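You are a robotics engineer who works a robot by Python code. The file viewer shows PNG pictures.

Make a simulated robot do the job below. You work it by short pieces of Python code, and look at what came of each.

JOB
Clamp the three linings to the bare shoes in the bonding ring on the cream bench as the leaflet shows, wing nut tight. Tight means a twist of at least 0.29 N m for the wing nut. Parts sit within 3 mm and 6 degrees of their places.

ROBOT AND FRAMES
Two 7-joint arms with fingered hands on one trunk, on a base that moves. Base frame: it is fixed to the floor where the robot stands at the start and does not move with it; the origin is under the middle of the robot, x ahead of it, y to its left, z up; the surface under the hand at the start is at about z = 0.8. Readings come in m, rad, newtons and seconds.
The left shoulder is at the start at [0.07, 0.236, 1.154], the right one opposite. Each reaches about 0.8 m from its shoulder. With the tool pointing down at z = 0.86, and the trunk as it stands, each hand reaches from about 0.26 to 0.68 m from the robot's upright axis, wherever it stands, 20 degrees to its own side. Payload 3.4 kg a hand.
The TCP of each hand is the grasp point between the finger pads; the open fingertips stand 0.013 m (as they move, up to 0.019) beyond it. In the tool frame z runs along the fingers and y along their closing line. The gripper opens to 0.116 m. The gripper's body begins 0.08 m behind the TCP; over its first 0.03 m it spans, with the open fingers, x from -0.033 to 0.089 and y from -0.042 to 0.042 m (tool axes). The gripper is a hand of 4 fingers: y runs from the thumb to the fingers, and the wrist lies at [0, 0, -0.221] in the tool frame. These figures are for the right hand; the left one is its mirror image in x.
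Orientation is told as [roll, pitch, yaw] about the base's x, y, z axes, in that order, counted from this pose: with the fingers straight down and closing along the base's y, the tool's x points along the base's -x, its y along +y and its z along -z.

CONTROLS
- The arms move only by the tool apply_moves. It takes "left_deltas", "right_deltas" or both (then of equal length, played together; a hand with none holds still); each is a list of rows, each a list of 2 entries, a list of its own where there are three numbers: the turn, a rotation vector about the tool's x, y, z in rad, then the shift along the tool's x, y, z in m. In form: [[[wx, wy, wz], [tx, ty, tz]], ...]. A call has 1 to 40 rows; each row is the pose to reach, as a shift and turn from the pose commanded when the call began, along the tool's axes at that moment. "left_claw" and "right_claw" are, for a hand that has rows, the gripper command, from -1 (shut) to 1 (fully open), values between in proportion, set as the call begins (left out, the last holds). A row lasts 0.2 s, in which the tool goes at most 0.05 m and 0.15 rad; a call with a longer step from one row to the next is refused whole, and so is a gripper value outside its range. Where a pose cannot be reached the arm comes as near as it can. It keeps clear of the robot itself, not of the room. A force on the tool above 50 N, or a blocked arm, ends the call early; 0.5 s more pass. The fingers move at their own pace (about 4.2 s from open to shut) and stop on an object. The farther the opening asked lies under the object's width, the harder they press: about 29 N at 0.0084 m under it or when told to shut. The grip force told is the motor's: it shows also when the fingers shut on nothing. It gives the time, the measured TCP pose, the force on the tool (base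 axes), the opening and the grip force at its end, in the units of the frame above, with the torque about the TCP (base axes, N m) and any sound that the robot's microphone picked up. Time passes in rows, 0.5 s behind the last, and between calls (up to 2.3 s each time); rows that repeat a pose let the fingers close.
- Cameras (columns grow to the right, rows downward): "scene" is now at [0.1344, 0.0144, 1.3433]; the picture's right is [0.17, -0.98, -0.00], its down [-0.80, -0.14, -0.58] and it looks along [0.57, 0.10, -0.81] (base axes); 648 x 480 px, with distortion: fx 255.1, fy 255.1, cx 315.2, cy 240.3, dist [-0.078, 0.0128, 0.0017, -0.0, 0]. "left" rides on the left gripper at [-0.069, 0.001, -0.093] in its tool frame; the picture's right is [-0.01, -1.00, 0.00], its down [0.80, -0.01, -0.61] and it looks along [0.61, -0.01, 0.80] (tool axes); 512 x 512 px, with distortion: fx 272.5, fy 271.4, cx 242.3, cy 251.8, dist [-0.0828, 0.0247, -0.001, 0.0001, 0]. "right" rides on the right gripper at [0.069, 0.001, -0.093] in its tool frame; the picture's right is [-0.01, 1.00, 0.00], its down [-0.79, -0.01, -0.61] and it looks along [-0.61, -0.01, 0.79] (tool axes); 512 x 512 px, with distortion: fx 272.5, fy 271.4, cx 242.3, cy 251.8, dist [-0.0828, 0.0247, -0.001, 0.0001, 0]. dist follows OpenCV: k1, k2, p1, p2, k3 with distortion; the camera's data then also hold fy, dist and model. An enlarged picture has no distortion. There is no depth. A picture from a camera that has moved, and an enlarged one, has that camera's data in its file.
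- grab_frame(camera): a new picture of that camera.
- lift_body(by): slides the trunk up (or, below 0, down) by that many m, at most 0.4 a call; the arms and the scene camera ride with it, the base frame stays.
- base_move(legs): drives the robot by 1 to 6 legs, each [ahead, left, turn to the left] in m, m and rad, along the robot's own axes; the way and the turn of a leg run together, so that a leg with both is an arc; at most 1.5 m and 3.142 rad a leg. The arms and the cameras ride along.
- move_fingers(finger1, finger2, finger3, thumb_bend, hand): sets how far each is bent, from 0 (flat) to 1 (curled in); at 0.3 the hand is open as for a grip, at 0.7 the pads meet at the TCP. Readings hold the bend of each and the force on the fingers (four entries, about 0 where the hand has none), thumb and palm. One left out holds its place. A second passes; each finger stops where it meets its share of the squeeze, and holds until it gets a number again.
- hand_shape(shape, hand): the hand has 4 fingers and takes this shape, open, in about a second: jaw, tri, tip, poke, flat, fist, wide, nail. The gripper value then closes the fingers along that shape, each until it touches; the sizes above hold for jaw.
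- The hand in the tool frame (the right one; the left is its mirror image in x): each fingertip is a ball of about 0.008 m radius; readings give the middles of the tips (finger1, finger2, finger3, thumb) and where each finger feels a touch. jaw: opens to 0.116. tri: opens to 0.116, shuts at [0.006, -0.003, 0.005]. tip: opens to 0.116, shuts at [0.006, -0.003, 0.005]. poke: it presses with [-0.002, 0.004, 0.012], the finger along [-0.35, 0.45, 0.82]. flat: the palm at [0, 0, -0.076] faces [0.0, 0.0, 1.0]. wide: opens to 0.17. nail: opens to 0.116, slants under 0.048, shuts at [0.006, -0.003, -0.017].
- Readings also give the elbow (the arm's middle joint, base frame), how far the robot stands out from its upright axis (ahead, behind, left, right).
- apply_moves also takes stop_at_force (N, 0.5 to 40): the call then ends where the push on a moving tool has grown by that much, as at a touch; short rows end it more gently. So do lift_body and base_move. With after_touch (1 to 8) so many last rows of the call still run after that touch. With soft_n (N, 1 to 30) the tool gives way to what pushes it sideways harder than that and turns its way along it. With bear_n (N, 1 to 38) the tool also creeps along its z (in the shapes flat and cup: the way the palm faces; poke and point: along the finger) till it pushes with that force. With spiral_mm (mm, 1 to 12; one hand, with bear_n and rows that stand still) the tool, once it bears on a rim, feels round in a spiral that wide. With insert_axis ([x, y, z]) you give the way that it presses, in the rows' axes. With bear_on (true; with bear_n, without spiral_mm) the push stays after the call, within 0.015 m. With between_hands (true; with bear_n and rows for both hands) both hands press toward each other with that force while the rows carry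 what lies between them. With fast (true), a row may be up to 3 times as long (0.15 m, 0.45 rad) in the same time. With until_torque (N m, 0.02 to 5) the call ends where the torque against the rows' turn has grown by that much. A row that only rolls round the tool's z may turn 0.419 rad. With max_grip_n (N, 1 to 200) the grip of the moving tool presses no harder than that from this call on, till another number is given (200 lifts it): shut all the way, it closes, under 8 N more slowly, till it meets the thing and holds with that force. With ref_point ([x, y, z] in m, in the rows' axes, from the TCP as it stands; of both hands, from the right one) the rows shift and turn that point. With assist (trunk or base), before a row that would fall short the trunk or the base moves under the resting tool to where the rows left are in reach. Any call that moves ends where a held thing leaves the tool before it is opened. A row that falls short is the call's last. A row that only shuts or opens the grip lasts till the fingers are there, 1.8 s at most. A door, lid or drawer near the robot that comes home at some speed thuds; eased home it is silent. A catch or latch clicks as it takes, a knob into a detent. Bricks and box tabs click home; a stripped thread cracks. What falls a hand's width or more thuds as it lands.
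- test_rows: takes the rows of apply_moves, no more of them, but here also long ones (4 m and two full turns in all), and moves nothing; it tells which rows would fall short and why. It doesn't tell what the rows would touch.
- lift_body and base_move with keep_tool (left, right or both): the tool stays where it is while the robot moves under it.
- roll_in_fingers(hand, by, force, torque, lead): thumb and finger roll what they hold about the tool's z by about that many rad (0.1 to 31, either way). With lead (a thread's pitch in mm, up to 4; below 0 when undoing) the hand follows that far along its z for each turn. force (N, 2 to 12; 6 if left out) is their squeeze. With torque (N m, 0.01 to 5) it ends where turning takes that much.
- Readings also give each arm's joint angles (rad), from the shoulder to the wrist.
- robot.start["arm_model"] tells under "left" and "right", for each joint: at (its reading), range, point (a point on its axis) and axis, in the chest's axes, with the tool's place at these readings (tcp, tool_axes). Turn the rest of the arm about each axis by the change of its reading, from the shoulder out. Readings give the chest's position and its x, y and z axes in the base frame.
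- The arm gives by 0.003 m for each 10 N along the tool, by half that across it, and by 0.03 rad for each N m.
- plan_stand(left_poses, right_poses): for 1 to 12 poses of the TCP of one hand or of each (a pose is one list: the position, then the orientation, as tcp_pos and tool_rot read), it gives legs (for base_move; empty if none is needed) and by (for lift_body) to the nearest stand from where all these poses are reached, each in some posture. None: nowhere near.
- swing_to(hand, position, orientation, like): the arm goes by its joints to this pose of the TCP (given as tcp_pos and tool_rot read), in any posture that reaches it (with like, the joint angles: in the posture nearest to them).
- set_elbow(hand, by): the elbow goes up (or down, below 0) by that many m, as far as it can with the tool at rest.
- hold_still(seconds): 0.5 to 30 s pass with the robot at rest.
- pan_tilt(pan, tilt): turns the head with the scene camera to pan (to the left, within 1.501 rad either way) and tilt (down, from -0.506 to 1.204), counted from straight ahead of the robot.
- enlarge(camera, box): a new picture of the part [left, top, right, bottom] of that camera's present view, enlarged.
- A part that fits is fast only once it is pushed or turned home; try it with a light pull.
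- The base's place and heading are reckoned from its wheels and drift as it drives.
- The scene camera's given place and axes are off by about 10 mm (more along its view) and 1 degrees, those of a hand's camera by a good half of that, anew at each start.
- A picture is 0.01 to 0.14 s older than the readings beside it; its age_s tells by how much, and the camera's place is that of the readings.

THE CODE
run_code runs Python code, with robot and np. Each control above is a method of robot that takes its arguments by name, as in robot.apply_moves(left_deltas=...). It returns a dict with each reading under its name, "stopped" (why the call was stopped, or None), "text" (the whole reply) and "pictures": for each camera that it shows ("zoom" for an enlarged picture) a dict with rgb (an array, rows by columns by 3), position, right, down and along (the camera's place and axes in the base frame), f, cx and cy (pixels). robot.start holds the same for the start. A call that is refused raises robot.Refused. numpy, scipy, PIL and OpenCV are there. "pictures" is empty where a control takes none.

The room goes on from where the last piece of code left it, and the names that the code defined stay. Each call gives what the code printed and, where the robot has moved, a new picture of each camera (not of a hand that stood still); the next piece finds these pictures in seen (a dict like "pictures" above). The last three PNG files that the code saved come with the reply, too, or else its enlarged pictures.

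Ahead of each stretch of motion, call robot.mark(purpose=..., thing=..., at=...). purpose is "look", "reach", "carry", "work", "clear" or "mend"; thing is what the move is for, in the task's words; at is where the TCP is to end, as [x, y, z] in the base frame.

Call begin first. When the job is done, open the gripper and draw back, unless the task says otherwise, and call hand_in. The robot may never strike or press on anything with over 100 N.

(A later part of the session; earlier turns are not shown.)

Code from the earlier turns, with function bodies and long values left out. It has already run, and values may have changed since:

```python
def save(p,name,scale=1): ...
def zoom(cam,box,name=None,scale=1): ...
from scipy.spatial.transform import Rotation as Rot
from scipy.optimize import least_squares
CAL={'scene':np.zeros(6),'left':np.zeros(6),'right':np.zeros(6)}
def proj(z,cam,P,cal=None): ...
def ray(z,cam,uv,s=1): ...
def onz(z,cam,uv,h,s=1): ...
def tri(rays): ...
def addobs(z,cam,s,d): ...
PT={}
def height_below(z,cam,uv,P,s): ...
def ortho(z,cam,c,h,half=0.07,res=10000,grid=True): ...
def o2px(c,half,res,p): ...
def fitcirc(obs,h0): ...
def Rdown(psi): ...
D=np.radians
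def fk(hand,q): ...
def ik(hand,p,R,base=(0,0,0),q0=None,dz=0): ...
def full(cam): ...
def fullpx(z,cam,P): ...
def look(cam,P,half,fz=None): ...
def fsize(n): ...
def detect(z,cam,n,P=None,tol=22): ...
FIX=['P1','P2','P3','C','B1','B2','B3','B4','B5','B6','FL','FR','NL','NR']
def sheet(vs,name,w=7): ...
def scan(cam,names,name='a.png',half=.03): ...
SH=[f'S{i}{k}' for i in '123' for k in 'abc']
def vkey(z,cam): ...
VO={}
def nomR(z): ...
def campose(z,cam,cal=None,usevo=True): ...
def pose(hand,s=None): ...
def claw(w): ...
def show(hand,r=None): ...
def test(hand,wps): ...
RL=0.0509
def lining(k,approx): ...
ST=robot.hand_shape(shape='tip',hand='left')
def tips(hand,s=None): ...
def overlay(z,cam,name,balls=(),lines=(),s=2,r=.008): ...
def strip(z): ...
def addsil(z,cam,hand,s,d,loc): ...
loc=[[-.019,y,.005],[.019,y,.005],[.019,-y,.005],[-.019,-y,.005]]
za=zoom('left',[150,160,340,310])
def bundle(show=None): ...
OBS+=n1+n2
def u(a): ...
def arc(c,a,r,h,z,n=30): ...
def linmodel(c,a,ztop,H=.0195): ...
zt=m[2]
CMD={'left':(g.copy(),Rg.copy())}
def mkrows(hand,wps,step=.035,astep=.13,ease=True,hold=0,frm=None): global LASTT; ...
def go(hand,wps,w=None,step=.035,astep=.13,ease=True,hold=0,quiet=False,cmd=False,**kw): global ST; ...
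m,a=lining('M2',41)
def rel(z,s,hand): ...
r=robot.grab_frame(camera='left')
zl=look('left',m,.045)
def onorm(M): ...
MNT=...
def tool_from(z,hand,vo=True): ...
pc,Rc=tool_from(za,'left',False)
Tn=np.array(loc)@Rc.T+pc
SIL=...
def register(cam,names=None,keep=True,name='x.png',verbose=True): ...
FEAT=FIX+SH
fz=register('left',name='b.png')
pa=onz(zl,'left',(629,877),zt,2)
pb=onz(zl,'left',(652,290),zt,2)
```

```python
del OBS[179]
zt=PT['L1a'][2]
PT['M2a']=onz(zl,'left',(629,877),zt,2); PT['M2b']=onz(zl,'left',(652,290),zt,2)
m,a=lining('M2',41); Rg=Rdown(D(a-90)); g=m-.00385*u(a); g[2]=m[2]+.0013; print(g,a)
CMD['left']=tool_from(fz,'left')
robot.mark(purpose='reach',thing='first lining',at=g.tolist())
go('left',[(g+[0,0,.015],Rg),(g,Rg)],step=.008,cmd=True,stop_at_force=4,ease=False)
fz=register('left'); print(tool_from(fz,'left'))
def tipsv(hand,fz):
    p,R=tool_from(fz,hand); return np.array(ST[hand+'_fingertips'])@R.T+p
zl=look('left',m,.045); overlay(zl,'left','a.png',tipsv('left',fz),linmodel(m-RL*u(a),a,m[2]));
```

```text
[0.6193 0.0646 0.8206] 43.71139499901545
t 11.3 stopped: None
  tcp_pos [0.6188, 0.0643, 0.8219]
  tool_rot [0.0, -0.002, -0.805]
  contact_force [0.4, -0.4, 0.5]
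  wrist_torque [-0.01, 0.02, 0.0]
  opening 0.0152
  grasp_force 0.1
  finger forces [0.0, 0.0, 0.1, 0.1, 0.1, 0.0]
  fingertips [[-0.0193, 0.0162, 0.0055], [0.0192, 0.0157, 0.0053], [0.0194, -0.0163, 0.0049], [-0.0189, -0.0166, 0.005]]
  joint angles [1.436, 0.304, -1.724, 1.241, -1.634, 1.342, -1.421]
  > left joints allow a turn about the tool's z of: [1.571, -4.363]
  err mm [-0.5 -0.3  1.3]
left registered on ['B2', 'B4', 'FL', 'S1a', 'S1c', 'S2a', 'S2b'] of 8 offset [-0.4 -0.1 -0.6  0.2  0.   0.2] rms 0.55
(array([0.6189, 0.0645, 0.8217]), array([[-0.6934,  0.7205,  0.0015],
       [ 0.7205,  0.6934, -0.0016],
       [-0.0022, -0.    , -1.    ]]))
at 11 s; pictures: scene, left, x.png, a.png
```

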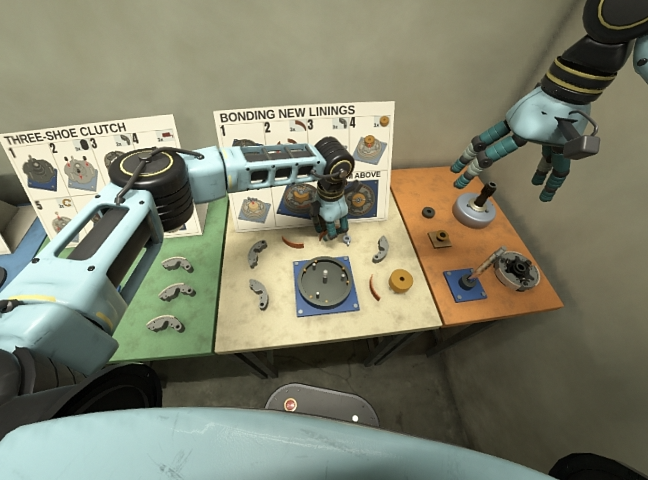

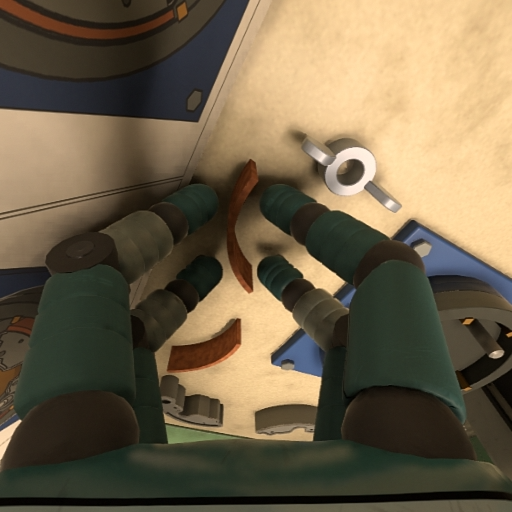

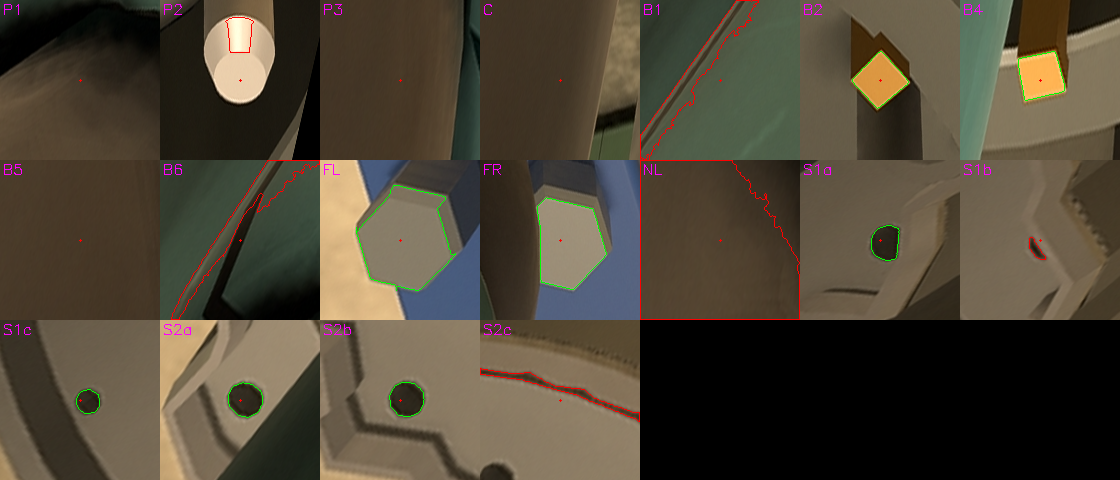

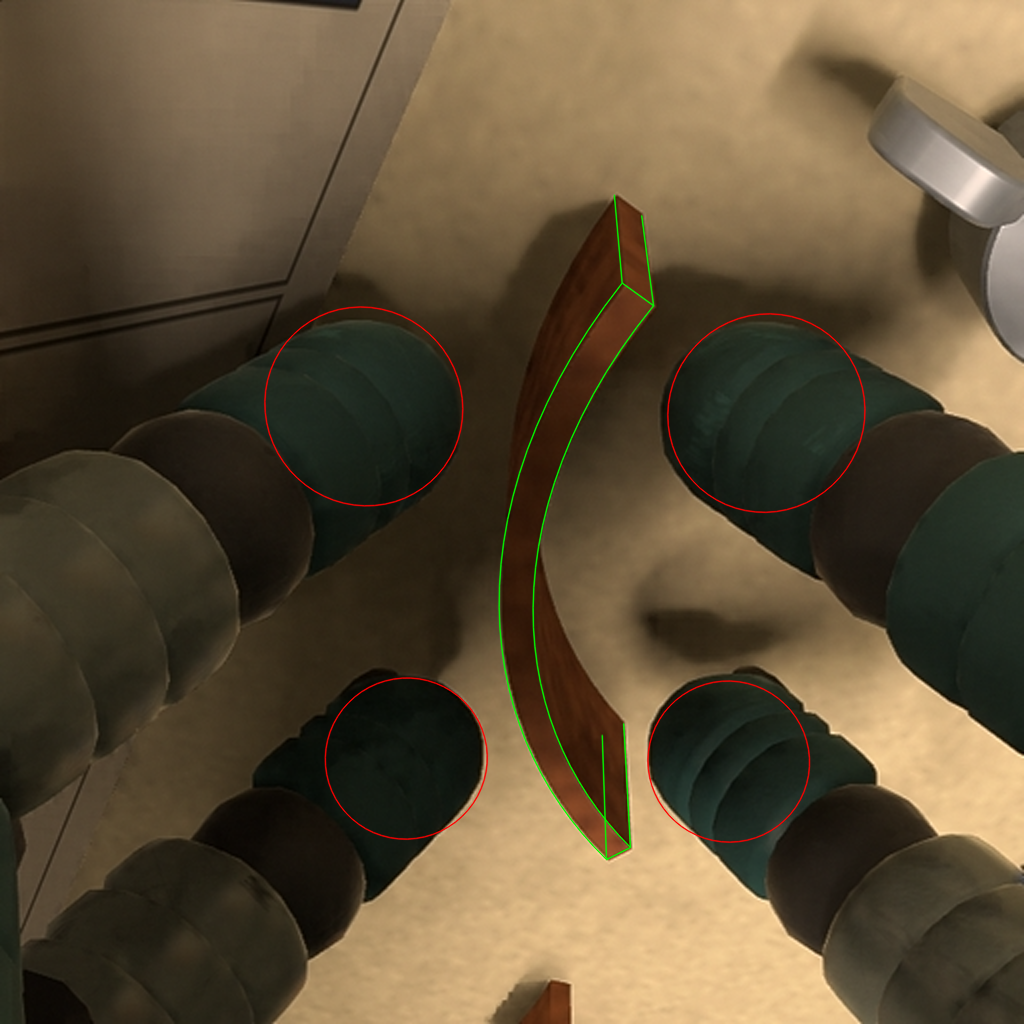

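```python
k=vkey(fz,'left'); OBS=[o for o in OBS if vkey(o[0],o[1])!=k]
_sheet=sheet
def sheet(vs,name,w=7):
    if not name.endswith('x.png'): _sheet(vs,name,w)
CMD['left']=tool_from(fz,'left')
go('left',[(g+[0,0,.0002],Rg)],w=0,cmd=True,hold=4,max_grip_n=10)
fz=register('left',keep=False); print(tool_from(fz,'left'))
zl=look('left',m,.045); overlay(zl,'left','a.png',tipsv('left',fz),linmodel(m-RL*u(a),a,m[2]));print(ST.get('left_touch'))
```

```text
t 12.7 stopped: None
  tcp_pos [0.6191, 0.065, 0.8195]
  tool_rot [0.002, -0.004, -0.805]
  contact_force [-0.4, 0.0, 1.2]
  wrist_torque [0.0, 0.01, 0.0]
  opening 0.0
  grasp_force 9.8
  finger forces [8.9, 8.9, 8.9, 0.1, 8.7, 0.1]
  fingertips [[-0.02, 0.0072, 0.0042], [0.0192, 0.0079, 0.0042], [0.0192, -0.0056, 0.004], [-0.018, -0.0071, 0.0035]]
  joint angles [1.435, 0.304, -1.726, 1.241, -1.635, 1.339, -1.419]
  > left joints allow a turn about the tool's z of: [1.571, -4.363]
  err mm [-0.2  0.4 -1.3]
left registered on ['B2', 'B4', 'FL', 'FR', 'S1a', 'S1c', 'S2b'] of 7 offset [-0.6 -0.2 -0.8 -0.5 -1.5  0.1] rms 0.71
(array([0.6188, 0.0648, 0.8202]), array([[-0.6938,  0.7202,  0.0019],
       [ 0.7202,  0.6938, -0.0021],
       [-0.0028, -0.0001, -1.    ]]))
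[[-0.0172, 0.0017, 0.0039], [0.0168, 0.0028, 0.0037], [0.0222, -0.0006, 0.0052], [-0.0205, -0.0017, 0.0034]]
at 13 s; pictures: scene, left, a.png
```

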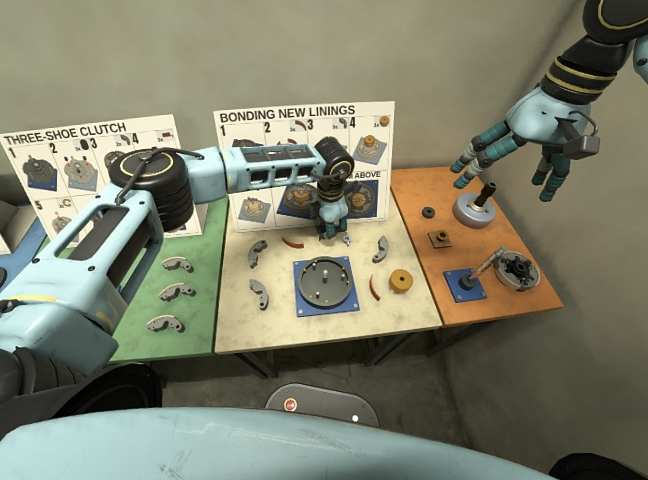

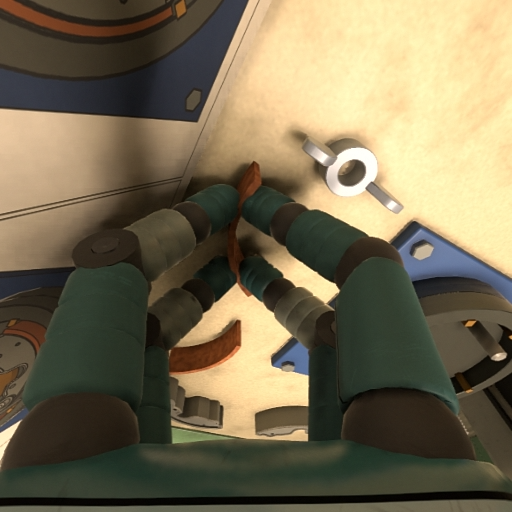

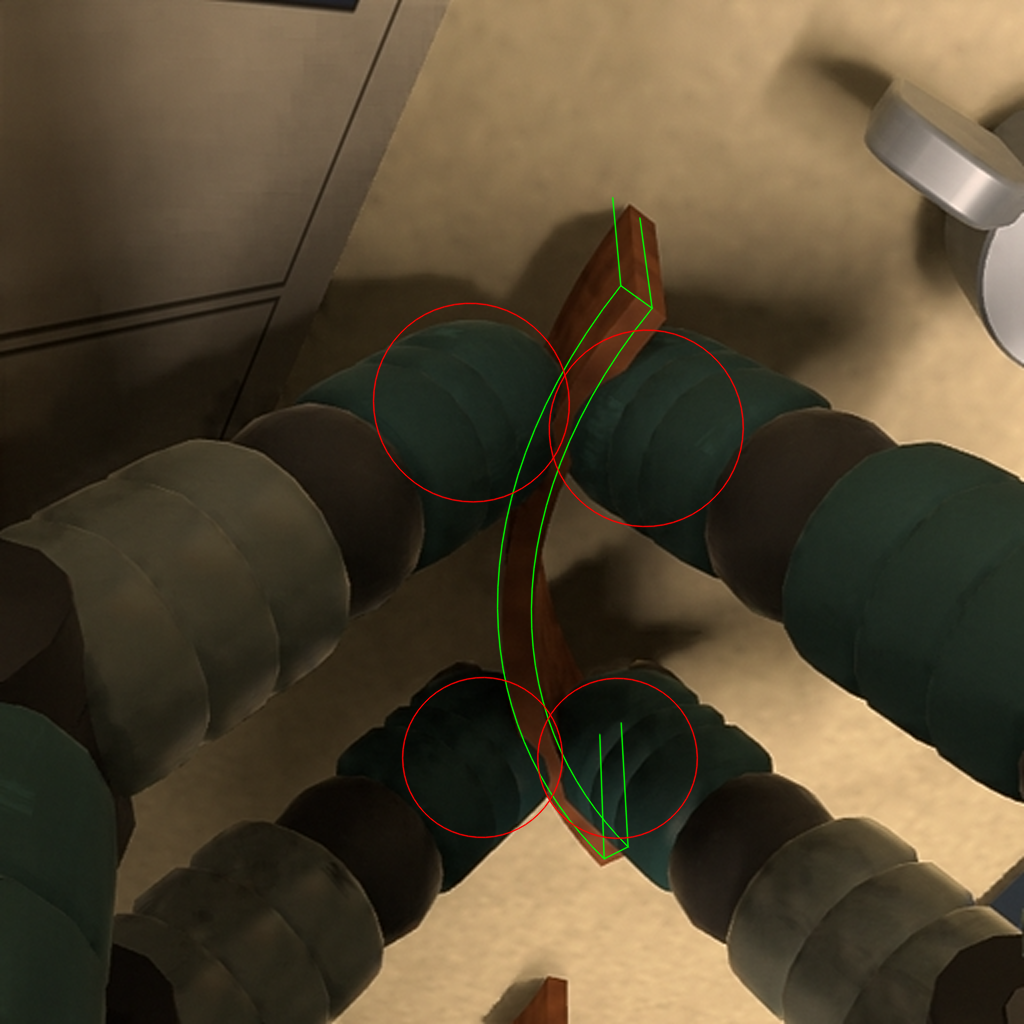

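```python
def ring():
    C=np.mean([PT['B%d'%i] for i in range(1,7)]+[PT[k] for k in('P1','P2','P3')],0)
    an=lambda k: np.degrees(np.arctan2(*(PT[k]-C)[1::-1]))
    A=np.mean([an('B1'),an('B2'),an('B3')+120,an('B4')+120,an('B5')-120,an('B6')-120])
    C[2]=PT['B1'][2]-.0121
    return C,A
C,A=ring(); print(C,A)
p,R=tool_from(fz,'left'); CMD['left']=(p,R)
t=C+(.04705-.001)*u(A); t[2]=.858; Rt=Rdown(D(A-90))
robot.mark(purpose='carry',thing='first lining',at=[t[0],t[1],.845])
go('left',[(p+[-.004,0,.04],R,.02),(t+[0.004,0,.011],Rt),(t,Rt,.012)],cmd=True)
fz=register('left',name='b.png'); p,R=tool_from(fz,'left'); print(p,R)
zl=look('left',p,.045); save(zl,'a.png',2)
fs=register('scene'); zs=look('scene',p-[0,0,.015],.05); save(zs,'c.png',2)
```

```text
[0.4707 0.0497 0.8201] -6.773089741932928
t 15.5 stopped: None
  tcp_pos [0.517, 0.0448, 0.8578]
  tool_rot [-0.001, 0.0, -1.694]
  contact_force [0.3, 0.6, 0.0]
  wrist_torque [-0.02, 0.01, 0.04]
  opening 0.0
  grasp_force 9.8
  finger forces [8.9, 9.1, 9.1, 0.0, 8.8, 0.0]
  fingertips [[-0.02, 0.0072, 0.0042], [0.0192, 0.0079, 0.0042], [0.0192, -0.0056, 0.004], [-0.018, -0.0071, 0.0035]]
  joint angles [1.51, 0.443, -1.728, 1.751, -1.66, 1.4, -1.944]
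  > left joints allow a turn about the tool's z of: [1.047, -4.887]
  err mm [ 0.5  0.6 -0.2]
left registered on ['P2', 'P3', 'B2', 'B3', 'B4', 'B5', 'FR', 'NL', 'NR', 'S1a', 'S1c'] of 12 offset [-0.5  0.  -0.3 -0.8 -1.4 -1.5] rms 0.59
[0.5177 0.0443 0.8575] [[ 0.1212  0.9926 -0.0013]
 [ 0.9926 -0.1212  0.0006]
 [ 0.0005 -0.0014 -1.    ]]
scene registered on ['P1', 'P2', 'P3', 'C', 'B2', 'B3', 'B4', 'B5', 'B6', 'FL', 'FR', 'NL', 'NR', 'S1a', 'S1b', 'S1c', 'S2a', 'S2b', 'S2c', 'S3a', 'S3b', 'S3c'] of 22 offset [-0.   0.2 -0.   0.3  0.1  0.2] rms 0.38
at 16 s; pictures: scene, left, b.png, a.png, c.png
```

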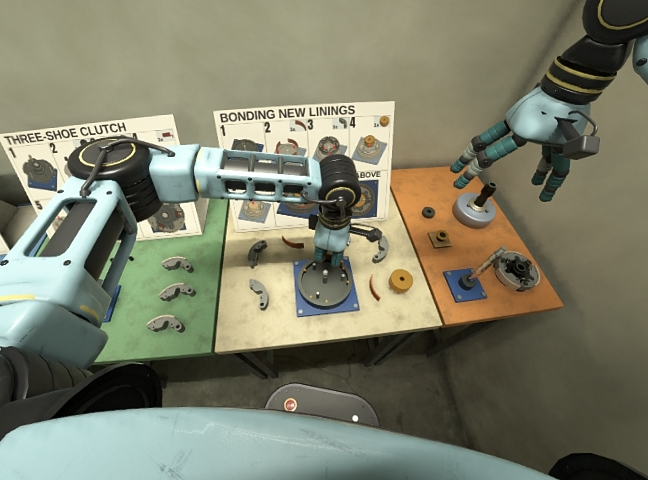

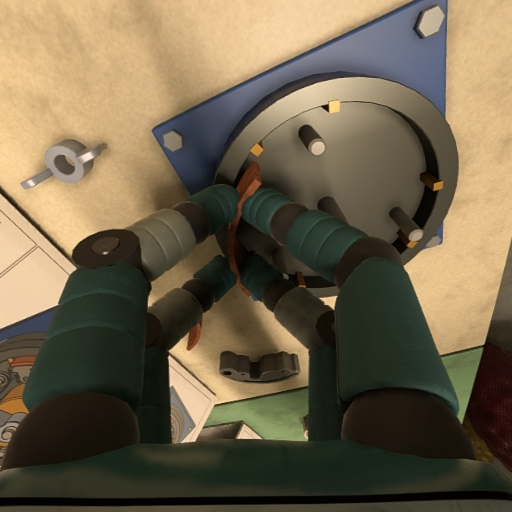

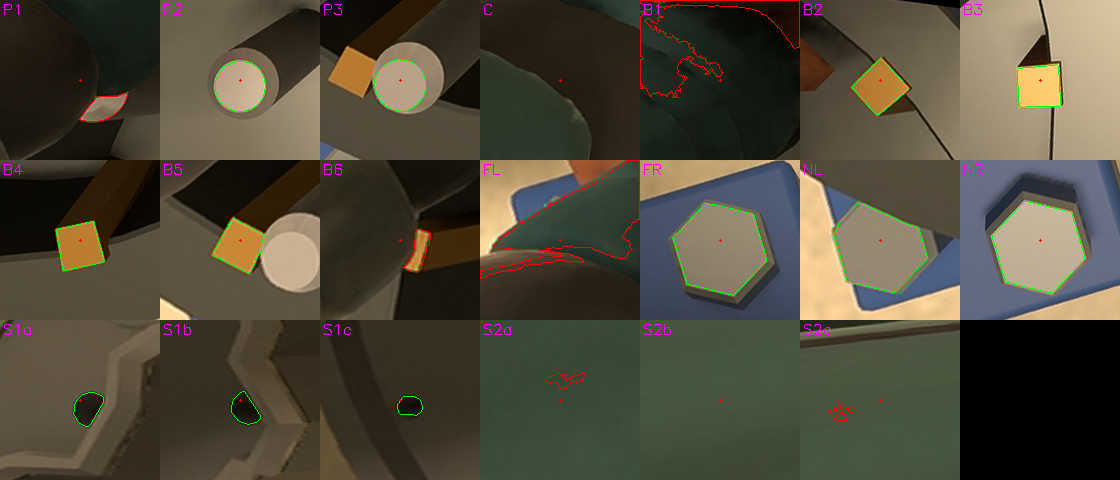

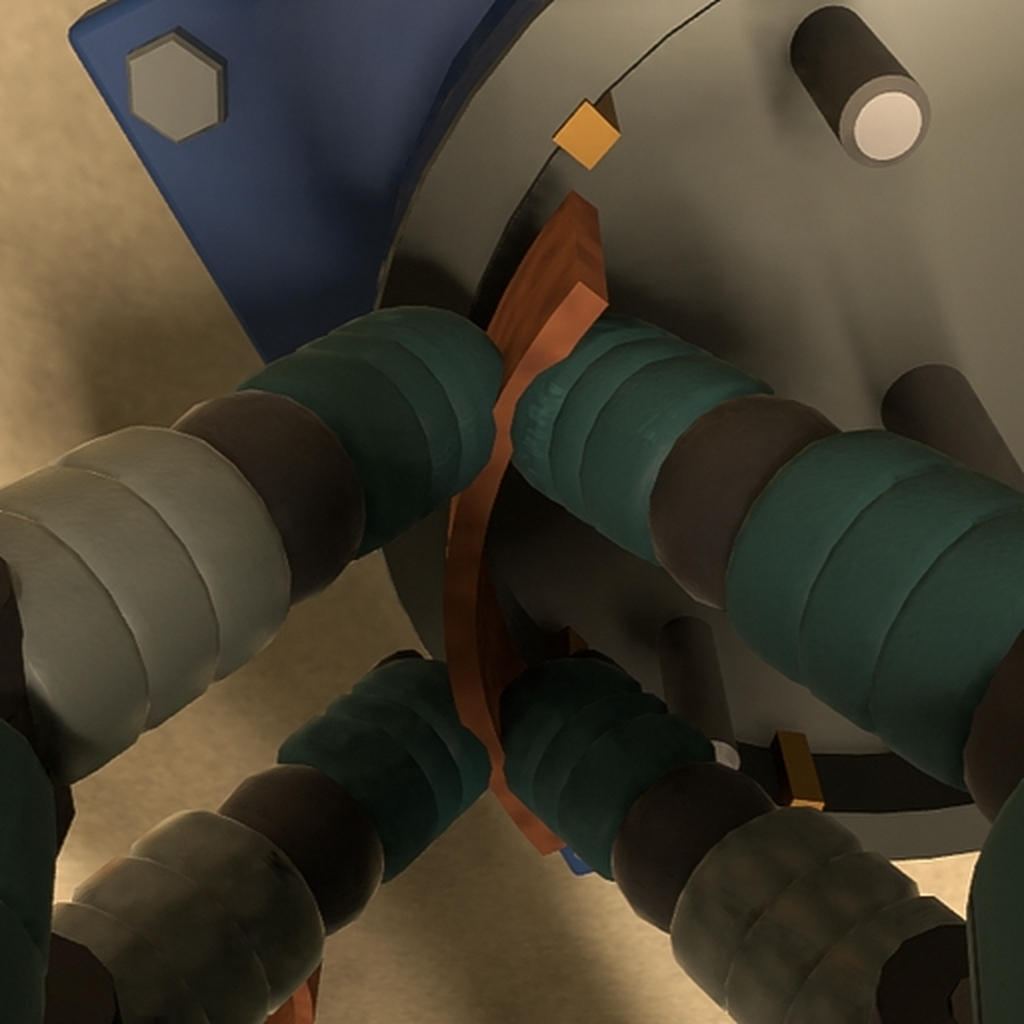

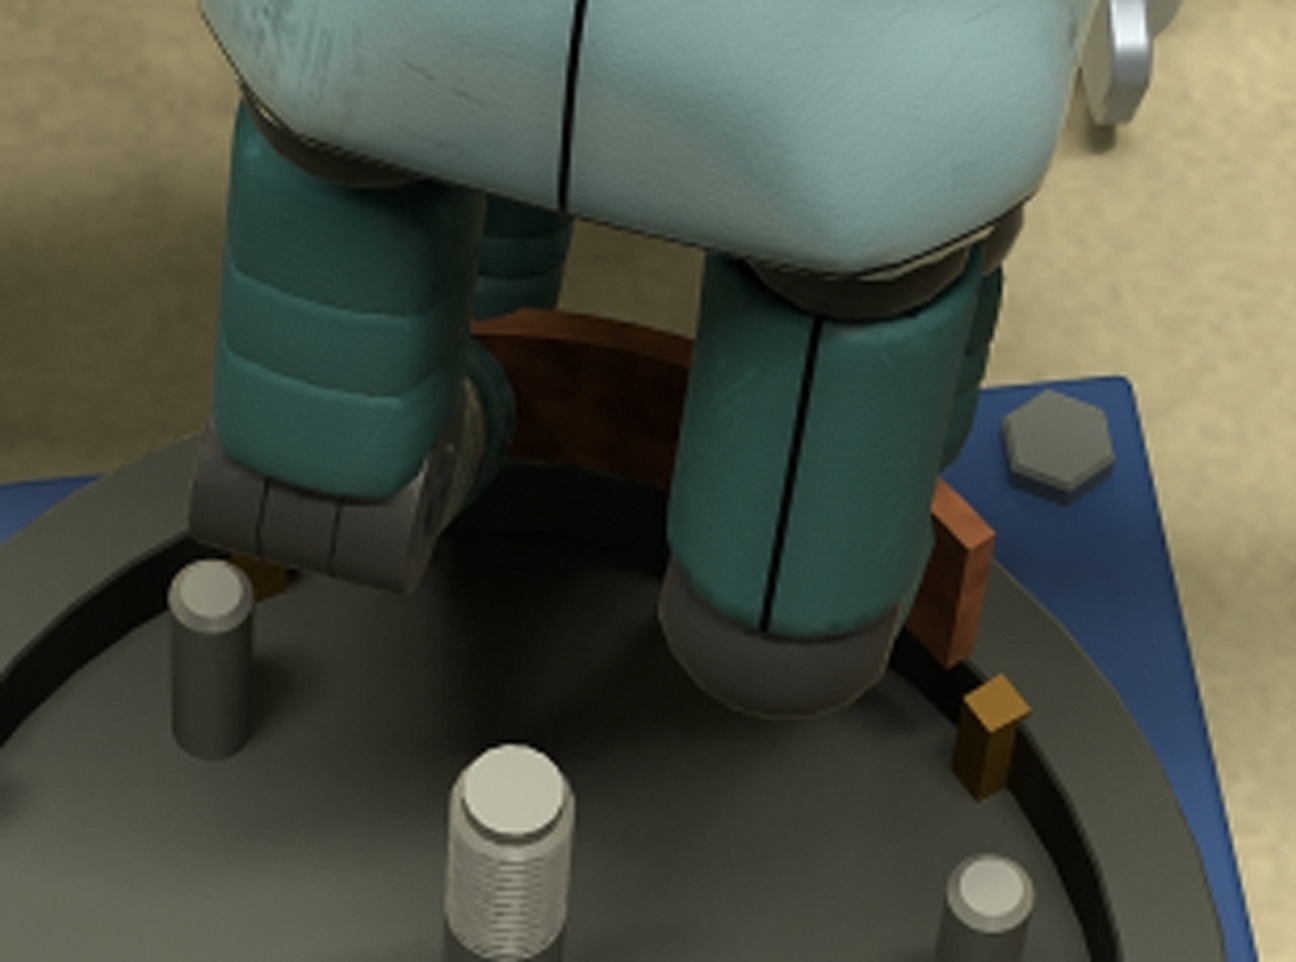

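```python
k=vkey(fz,'left'); OBS=[o for o in OBS if not(vkey(o[0],o[1])==k and o[2] in('NL','S1a','S1c'))]
bundle(['C','B1','L1a']); C,A=ring(); print(C,A)
HL=.0195
def lc(code):
    r=.0524 if code[1]=='o' else .0494; return r*u(36.2 if code[0]=='+' else -36.2)+[0,0,0 if code[2]=='t' else -HL]
def fitbody(obs,c0,a0,tilt=.02,zs_=.002):
    def f(x):
        R=Rot.from_rotvec(x[3:]).as_matrix()@Rot.from_euler('z',D(a0)).as_matrix(); r=[]
        for z,cam,s,loc_,uv in obs:
            P=c0+x[:3]+R@loc_; r+=list((proj(z,cam,P)-((np.array(uv)+.5)/s-.5))/z['f']*np.linalg.norm(P-z['position'])/.00015)
        return np.r_[r,x[3:5]/tilt,x[2]/zs_]
    s=least_squares(f,np.zeros(6),x_scale=.001); x=s.x
    print('fit rms',round(float(np.sqrt(np.mean(s.fun[:-3]**2))),2),'offset mm',np.round(x[:3]*1000,2),'rot deg',np.round(np.degrees(x[3:]),2))
    return c0+x[:3],Rot.from_rotvec(x[3:]).as_matrix()@Rot.from_euler('z',D(a0)).as_matrix()
def fitlin(views,c0,a0,**k): return fitbody([(z,cam,2,lc(c),uv) for z,cam,d in views for c,uv in d.items()],np.array(c0),a0,**k)
def linreport(c,R,A):
    for an in(-36.2,0,36.2):
        out=[]
        for h in(0,-HL):
            P=c+R@(.0524*u(an)+[0,0,h]); d=P-C; out.append('R %.2f tang %.2f z %.4f'%(np.hypot(*d[:2])*1000,D((np.degrees(np.arctan2(d[1],d[0]))-A-an+180)%360-180)*52,P[2]))
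        print(an,'top',out[0],'| bottom',out[1])
p,R=tool_from(fz,'left'); print(p)
cL,RLn=fitlin([(zl,'left',{'-ot':(579,281),'-it':(609,304),'-ob':(573,190),'-ib':(598,209),'+ot':(545,855)}),(zs,'scene',{'-ot':(994,534),'-it':(973,550),'-ib':(949,668),'-ob':(970,655)})],[C[0],C[1],p[2]-.001],A)
linreport(cL,RLn,A)
def lm(c,R): return [l@R.T+c for l in linmodel(np.zeros(3),0,0)]+[arc(np.zeros(3),0,.0494,36.2,-HL)@R.T+c]
overlay(zl,'left','a.png',lines=lm(cL,RLn)); overlay(zs,'scene','c.png',lines=lm(cL,RLn));
```

```text
rms 0.49542697803415603 sil 0.7886429750650629 worst [(6, 'left', 'L2a', 3.1), (25, 'right', 'L3b', 3.0), (13, 'scene', 'L3b', 2.8), (202, 'scene', 'FR', 1.6)]
scene [-11.9  -3.8  -9.1  -9.3  -3.   -3.6] +- [0.8 0.5 0.9 0.7 1.3 1.7]
left [ 0.9 -1.  -0.7 -9.2  3.9 10.5] +- [0.2 0.2 0.5 0.6 1.3 1.6]
right [ 2.1 -2.4 -3.   9.6 -0.8 -0.3] +- [0.6 0.7 0.8 0.9 1.4 1.7]
view offsets rms [0.3  0.2  0.29 0.41 0.37 0.4 ]
C [0.4705 0.0497 0.8691]; B1 [0.5138 0.0783 0.8322]; L1a [0.5797 0.1784 0.8192]; 
[0.4705 0.0497 0.8201] -6.811046377745732
[0.5175 0.0444 0.8574]
fit rms 1.18 offset mm [0.16 1.24 1.85] rot deg [ 0.35  1.31 -1.57]
-36.2 top R 51.64 tang -0.43 z 0.8572 | bottom R 51.24 tang -0.64 z 0.8377
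0 top R 52.38 tang -0.18 z 0.8570 | bottom R 51.92 tang -0.11 z 0.8375
36.2 top R 53.12 tang -0.42 z 0.8574 | bottom R 52.80 tang -0.10 z 0.8379
at 16 s; pictures: a.png, c.png
```

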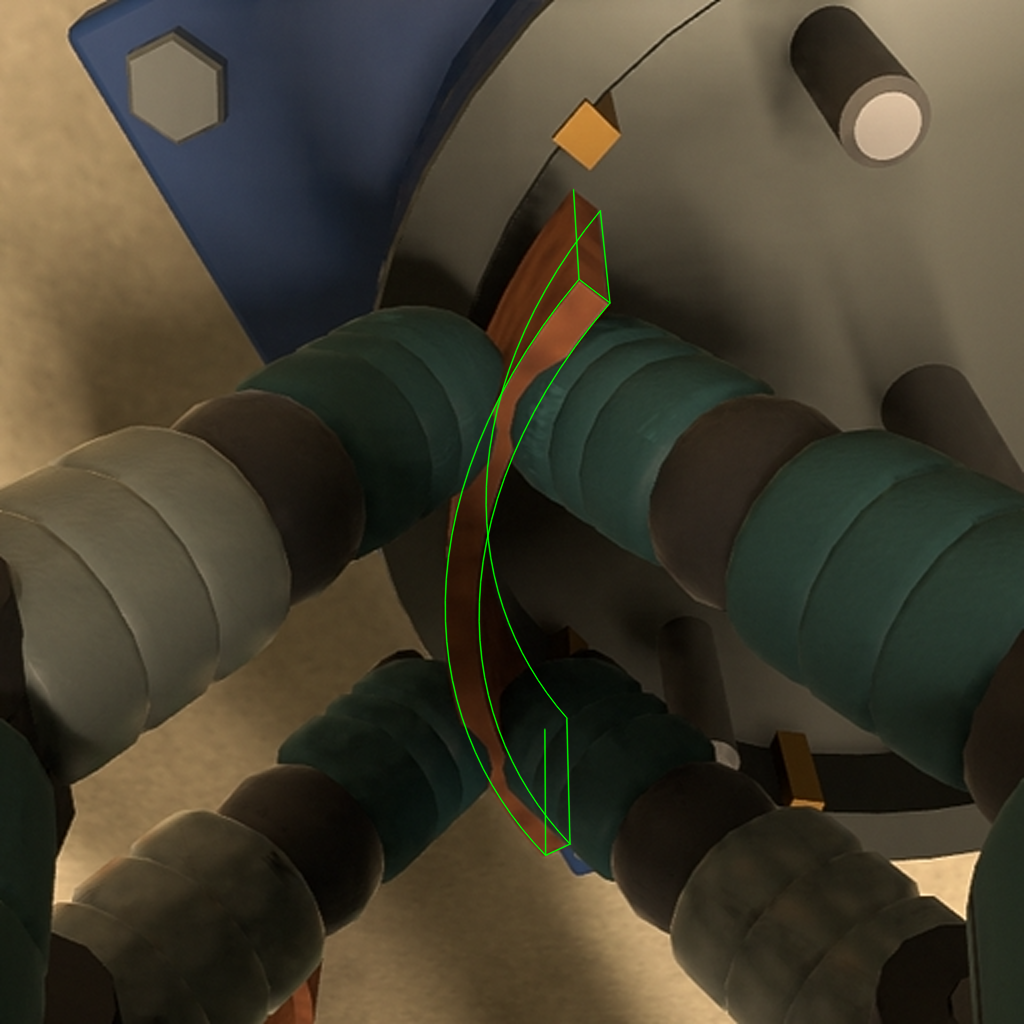

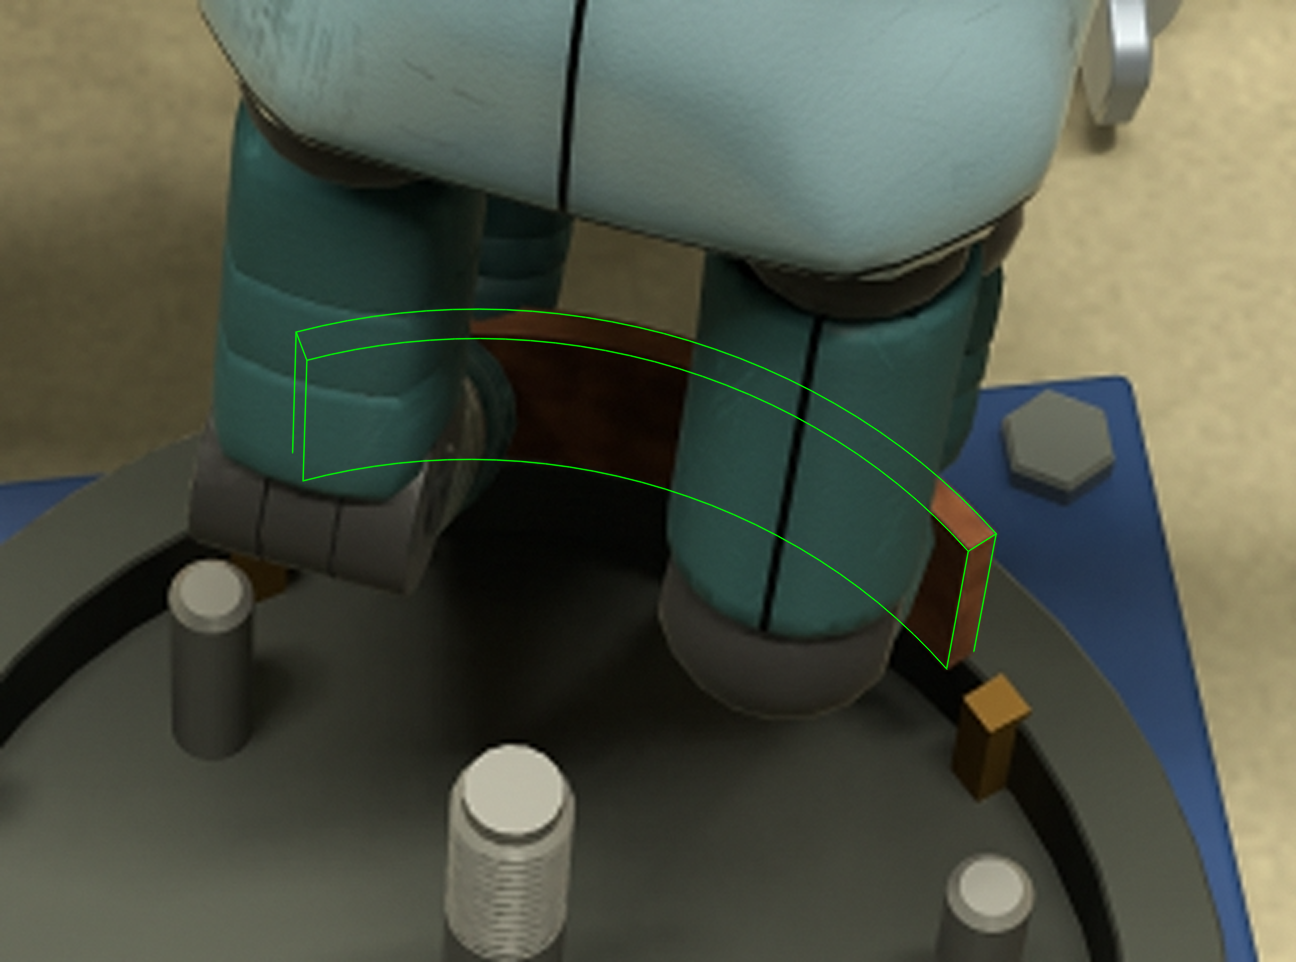

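```python
def Rz(a): return Rot.from_euler('z',D(a)).as_matrix()
def place(tool,body,target):
    dR=target[1]@body[1].T; return (np.array(target[0])+dR@(tool[0]-body[0]),dR@tool[1])
CMD['left']=(p,R)
w1=place((p,R),(cL,RLn),(C-.0009*u(A)+[0,0,HL+.0155],Rz(A)))
w2=place((p,R),(cL,RLn),(C-.0009*u(A)+[0,0,HL+.009],Rz(A)))
w3=place((p,R),(cL,RLn),(C-.0002*u(A)+[0,0,HL+.004],Rz(A)))
print(w1[0],w3[0])
go('left',[w1+(.002,),w2,w3],step=.004,cmd=True,ease=False,stop_at_force=3)
fz=register('left',FIX); p2,R2=tool_from(fz,'left'); print(p2)
c2,RL2=place((cL,RLn),(p,R),(p2,R2)); linreport(c2,RL2,A)
zl=look('left',p2,.045); overlay(zl,'left','a.png',lines=lm(c2,RL2))
fs=register('scene',keep=False); zs=look('scene',p2-[0,0,.015],.05); overlay(zs,'scene','c.png',lines=lm(c2,RL2));
```

```text
[0.5166 0.0445 0.8553] [0.5173 0.0444 0.8438]
t 17.3 stopped: stopped in row 5 (left hand): the force on the tool changed by as much as was asked; the commanded pose now lies on the row's line, as far along as the tool got
  tcp_pos [0.516, 0.0449, 0.8464]
  tool_rot [0.02, -0.002, -1.668]
  contact_force [0.0, -0.1, -0.1]
  wrist_torque [0.0, -0.02, 0.01]
  opening 0.0
  grasp_force 9.8
  finger forces [9.7, 9.3, 9.4, 0.0, 9.5, 0.0]
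  fingertips [[-0.02, 0.0072, 0.0042], [0.0192, 0.0079, 0.0042], [0.0192, -0.0056, 0.004], [-0.018, -0.0071, 0.0035]]
  joint angles [1.494, 0.449, -1.747, 1.77, -1.705, 1.37, -1.897]
  > left joints allow a turn about the tool's z of: [1.047, -5.236]
  > stopped in row 5 (left hand): the force on the tool changed by as much as was asked; the commanded pose now lies on the row's line, as far along as the tool got
  err mm [-1.3  0.5  2.6]
left registered on ['P2', 'P3', 'B2', 'B3', 'B4', 'B5', 'FR', 'NR'] of 9 offset [ 0.7 -0.1  0.   0.6 -0.  -0.2] rms 0.51
[0.5163 0.0446 0.8452]
-36.2 top R 51.40 tang -0.65 z 0.8449 | bottom R 51.34 tang -0.64 z 0.8254
0 top R 51.24 tang 0.07 z 0.8449 | bottom R 51.20 tang 0.11 z 0.8254
36.2 top R 51.54 tang 0.73 z 0.8450 | bottom R 51.54 tang 0.79 z 0.8255
scene registered on ['P2', 'P3', 'C', 'B2', 'B3', 'B4', 'B5', 'B6', 'FR', 'NL', 'NR', 'S1a', 'S1b', 'S1c', 'S2a', 'S2b', 'S2c', 'S3a', 'S3b', 'S3c'] of 21 offset [ 0.1  0.2 -0.1  0.4 -0.   0.1] rms 0.39
at 17 s; pictures: scene, left, a.png, c.png
```

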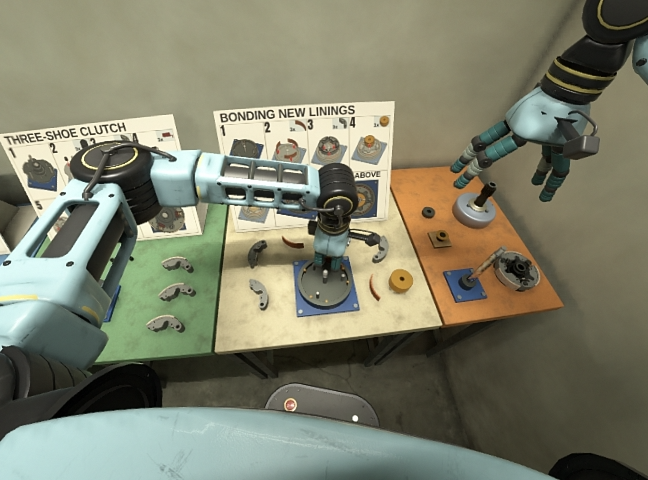

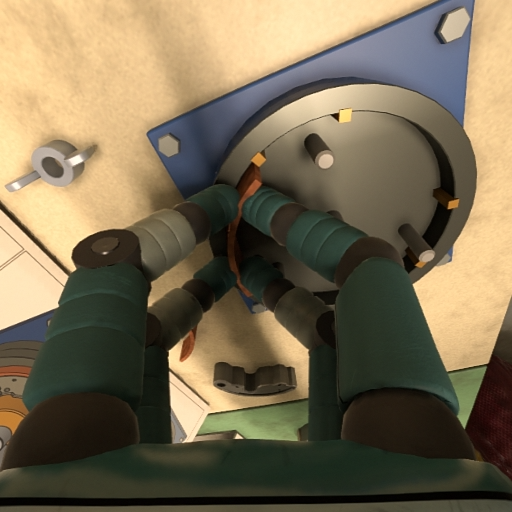

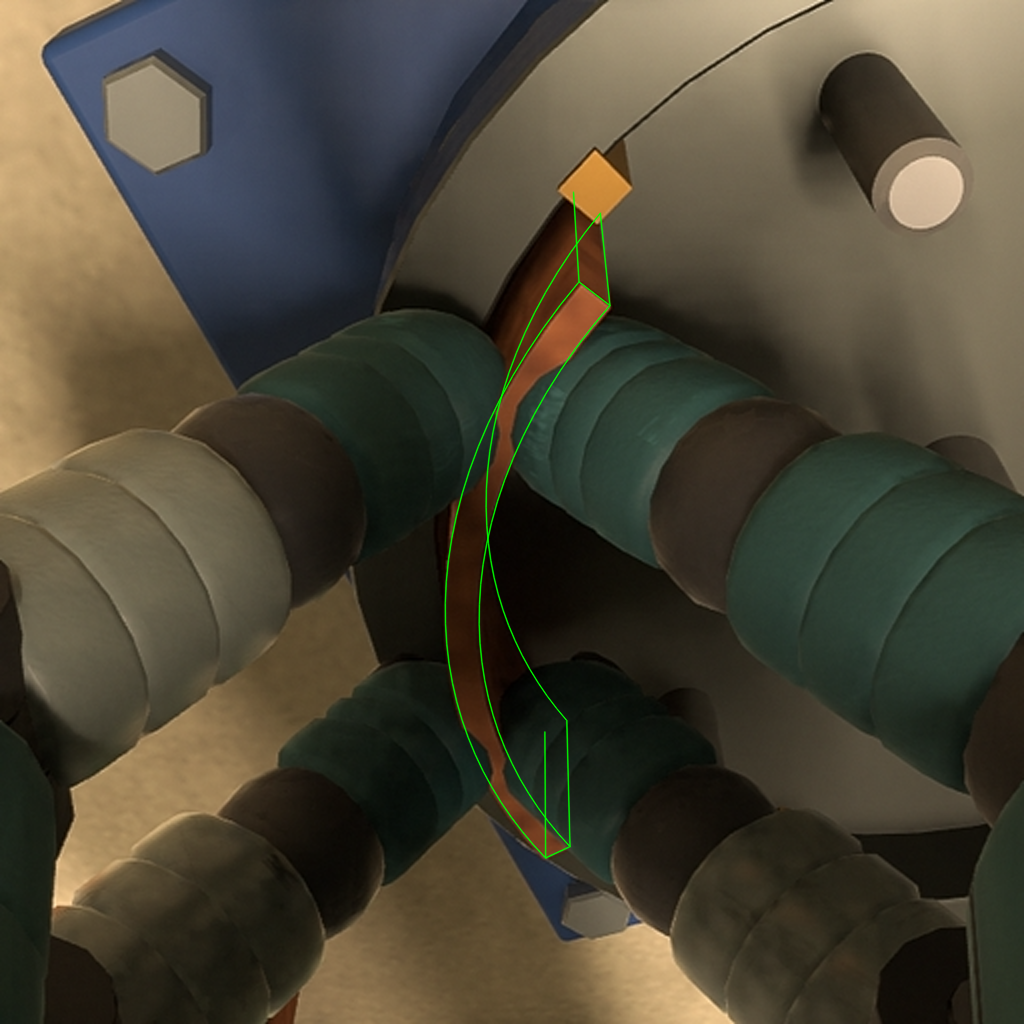

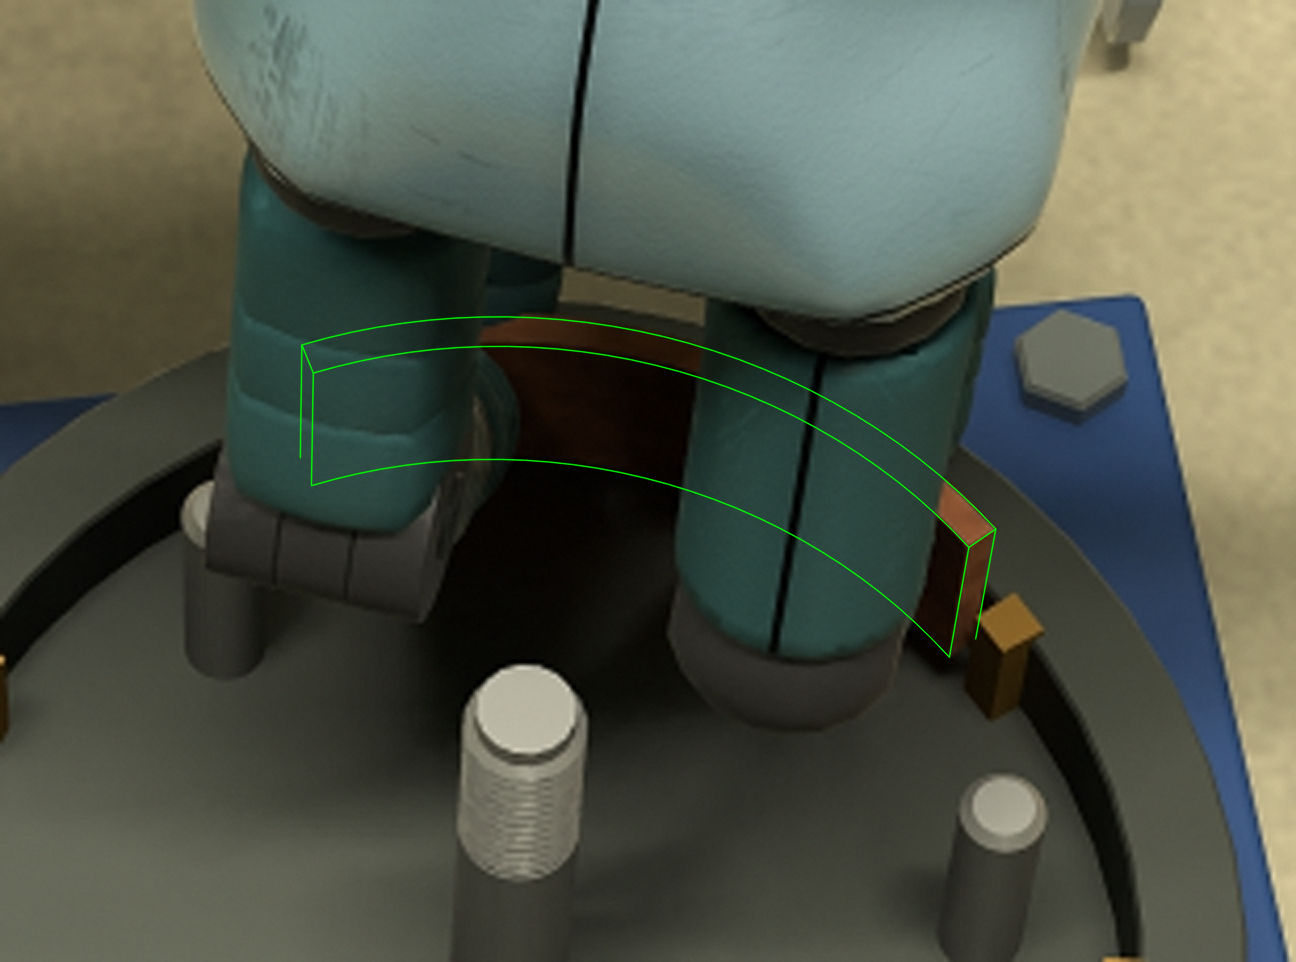

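```python
CMD['left']=(p2,R2)
go('left',[(p2+.0012*u(A),R2)],cmd=True,quiet=True); print(ST['left_contact_force'])
robot.mark(purpose='clear',thing='first lining',at=(p2+[0,0,.03]).tolist())
go('left',[CMD['left']],w=.014,cmd=True,hold=1)
fz=register('left',FIX,keep=False); p3,R3=tool_from(fz,'left'); print(p3)
fin=lambda a: lm(C+[0,0,HL],Rz(a))
zl=look('left',p2,.045); overlay(zl,'left','a.png',lines=fin(A))
fs=register('scene',keep=False); zs=look('scene',p2-[0,0,.015],.05); overlay(zs,'scene','c.png',lines=fin(A));
```

```text
[-0.3, 0.3, -0.3]
t 19.1 stopped: None
  tcp_pos [0.5167, 0.0434, 0.846]
  tool_rot [0.024, -0.001, -1.667]
  contact_force [0.0, -0.1, 0.8]
  wrist_torque [-0.03, -0.02, 0.01]
  opening 0.0143
  grasp_force 0.0
  finger forces [0.0, 0.0, 0.1, 0.0, 0.0, 0.1]
  fingertips [[-0.0186, 0.0151, 0.0051], [0.019, 0.015, 0.0054], [0.0193, -0.0151, 0.0042], [-0.0182, -0.0146, 0.0037]]
  joint angles [1.494, 0.445, -1.745, 1.763, -1.705, 1.372, -1.897]
  > left joints allow a turn about the tool's z of: [1.047, -5.236]
  err mm [-0.8 -1.1  0.8]
left registered on ['P2', 'P3', 'B2', 'B3', 'B4', 'FR', 'NR'] of 8 offset [ 0.2  0.  -0.7  0.1  0.2  0.2] rms 0.13
[0.517  0.0437 0.8457]
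scene registered on ['P2', 'P3', 'C', 'B2', 'B3', 'B4', 'B5', 'B6', 'FR', 'NL', 'NR', 'S1a', 'S1b', 'S1c', 'S2a', 'S2b', 'S2c', 'S3a', 'S3c'] of 20 offset [-0.   0.2 -0.   0.3  0.1  0.1] rms 0.42
at 19 s; pictures: scene, left, a.png, c.png
```

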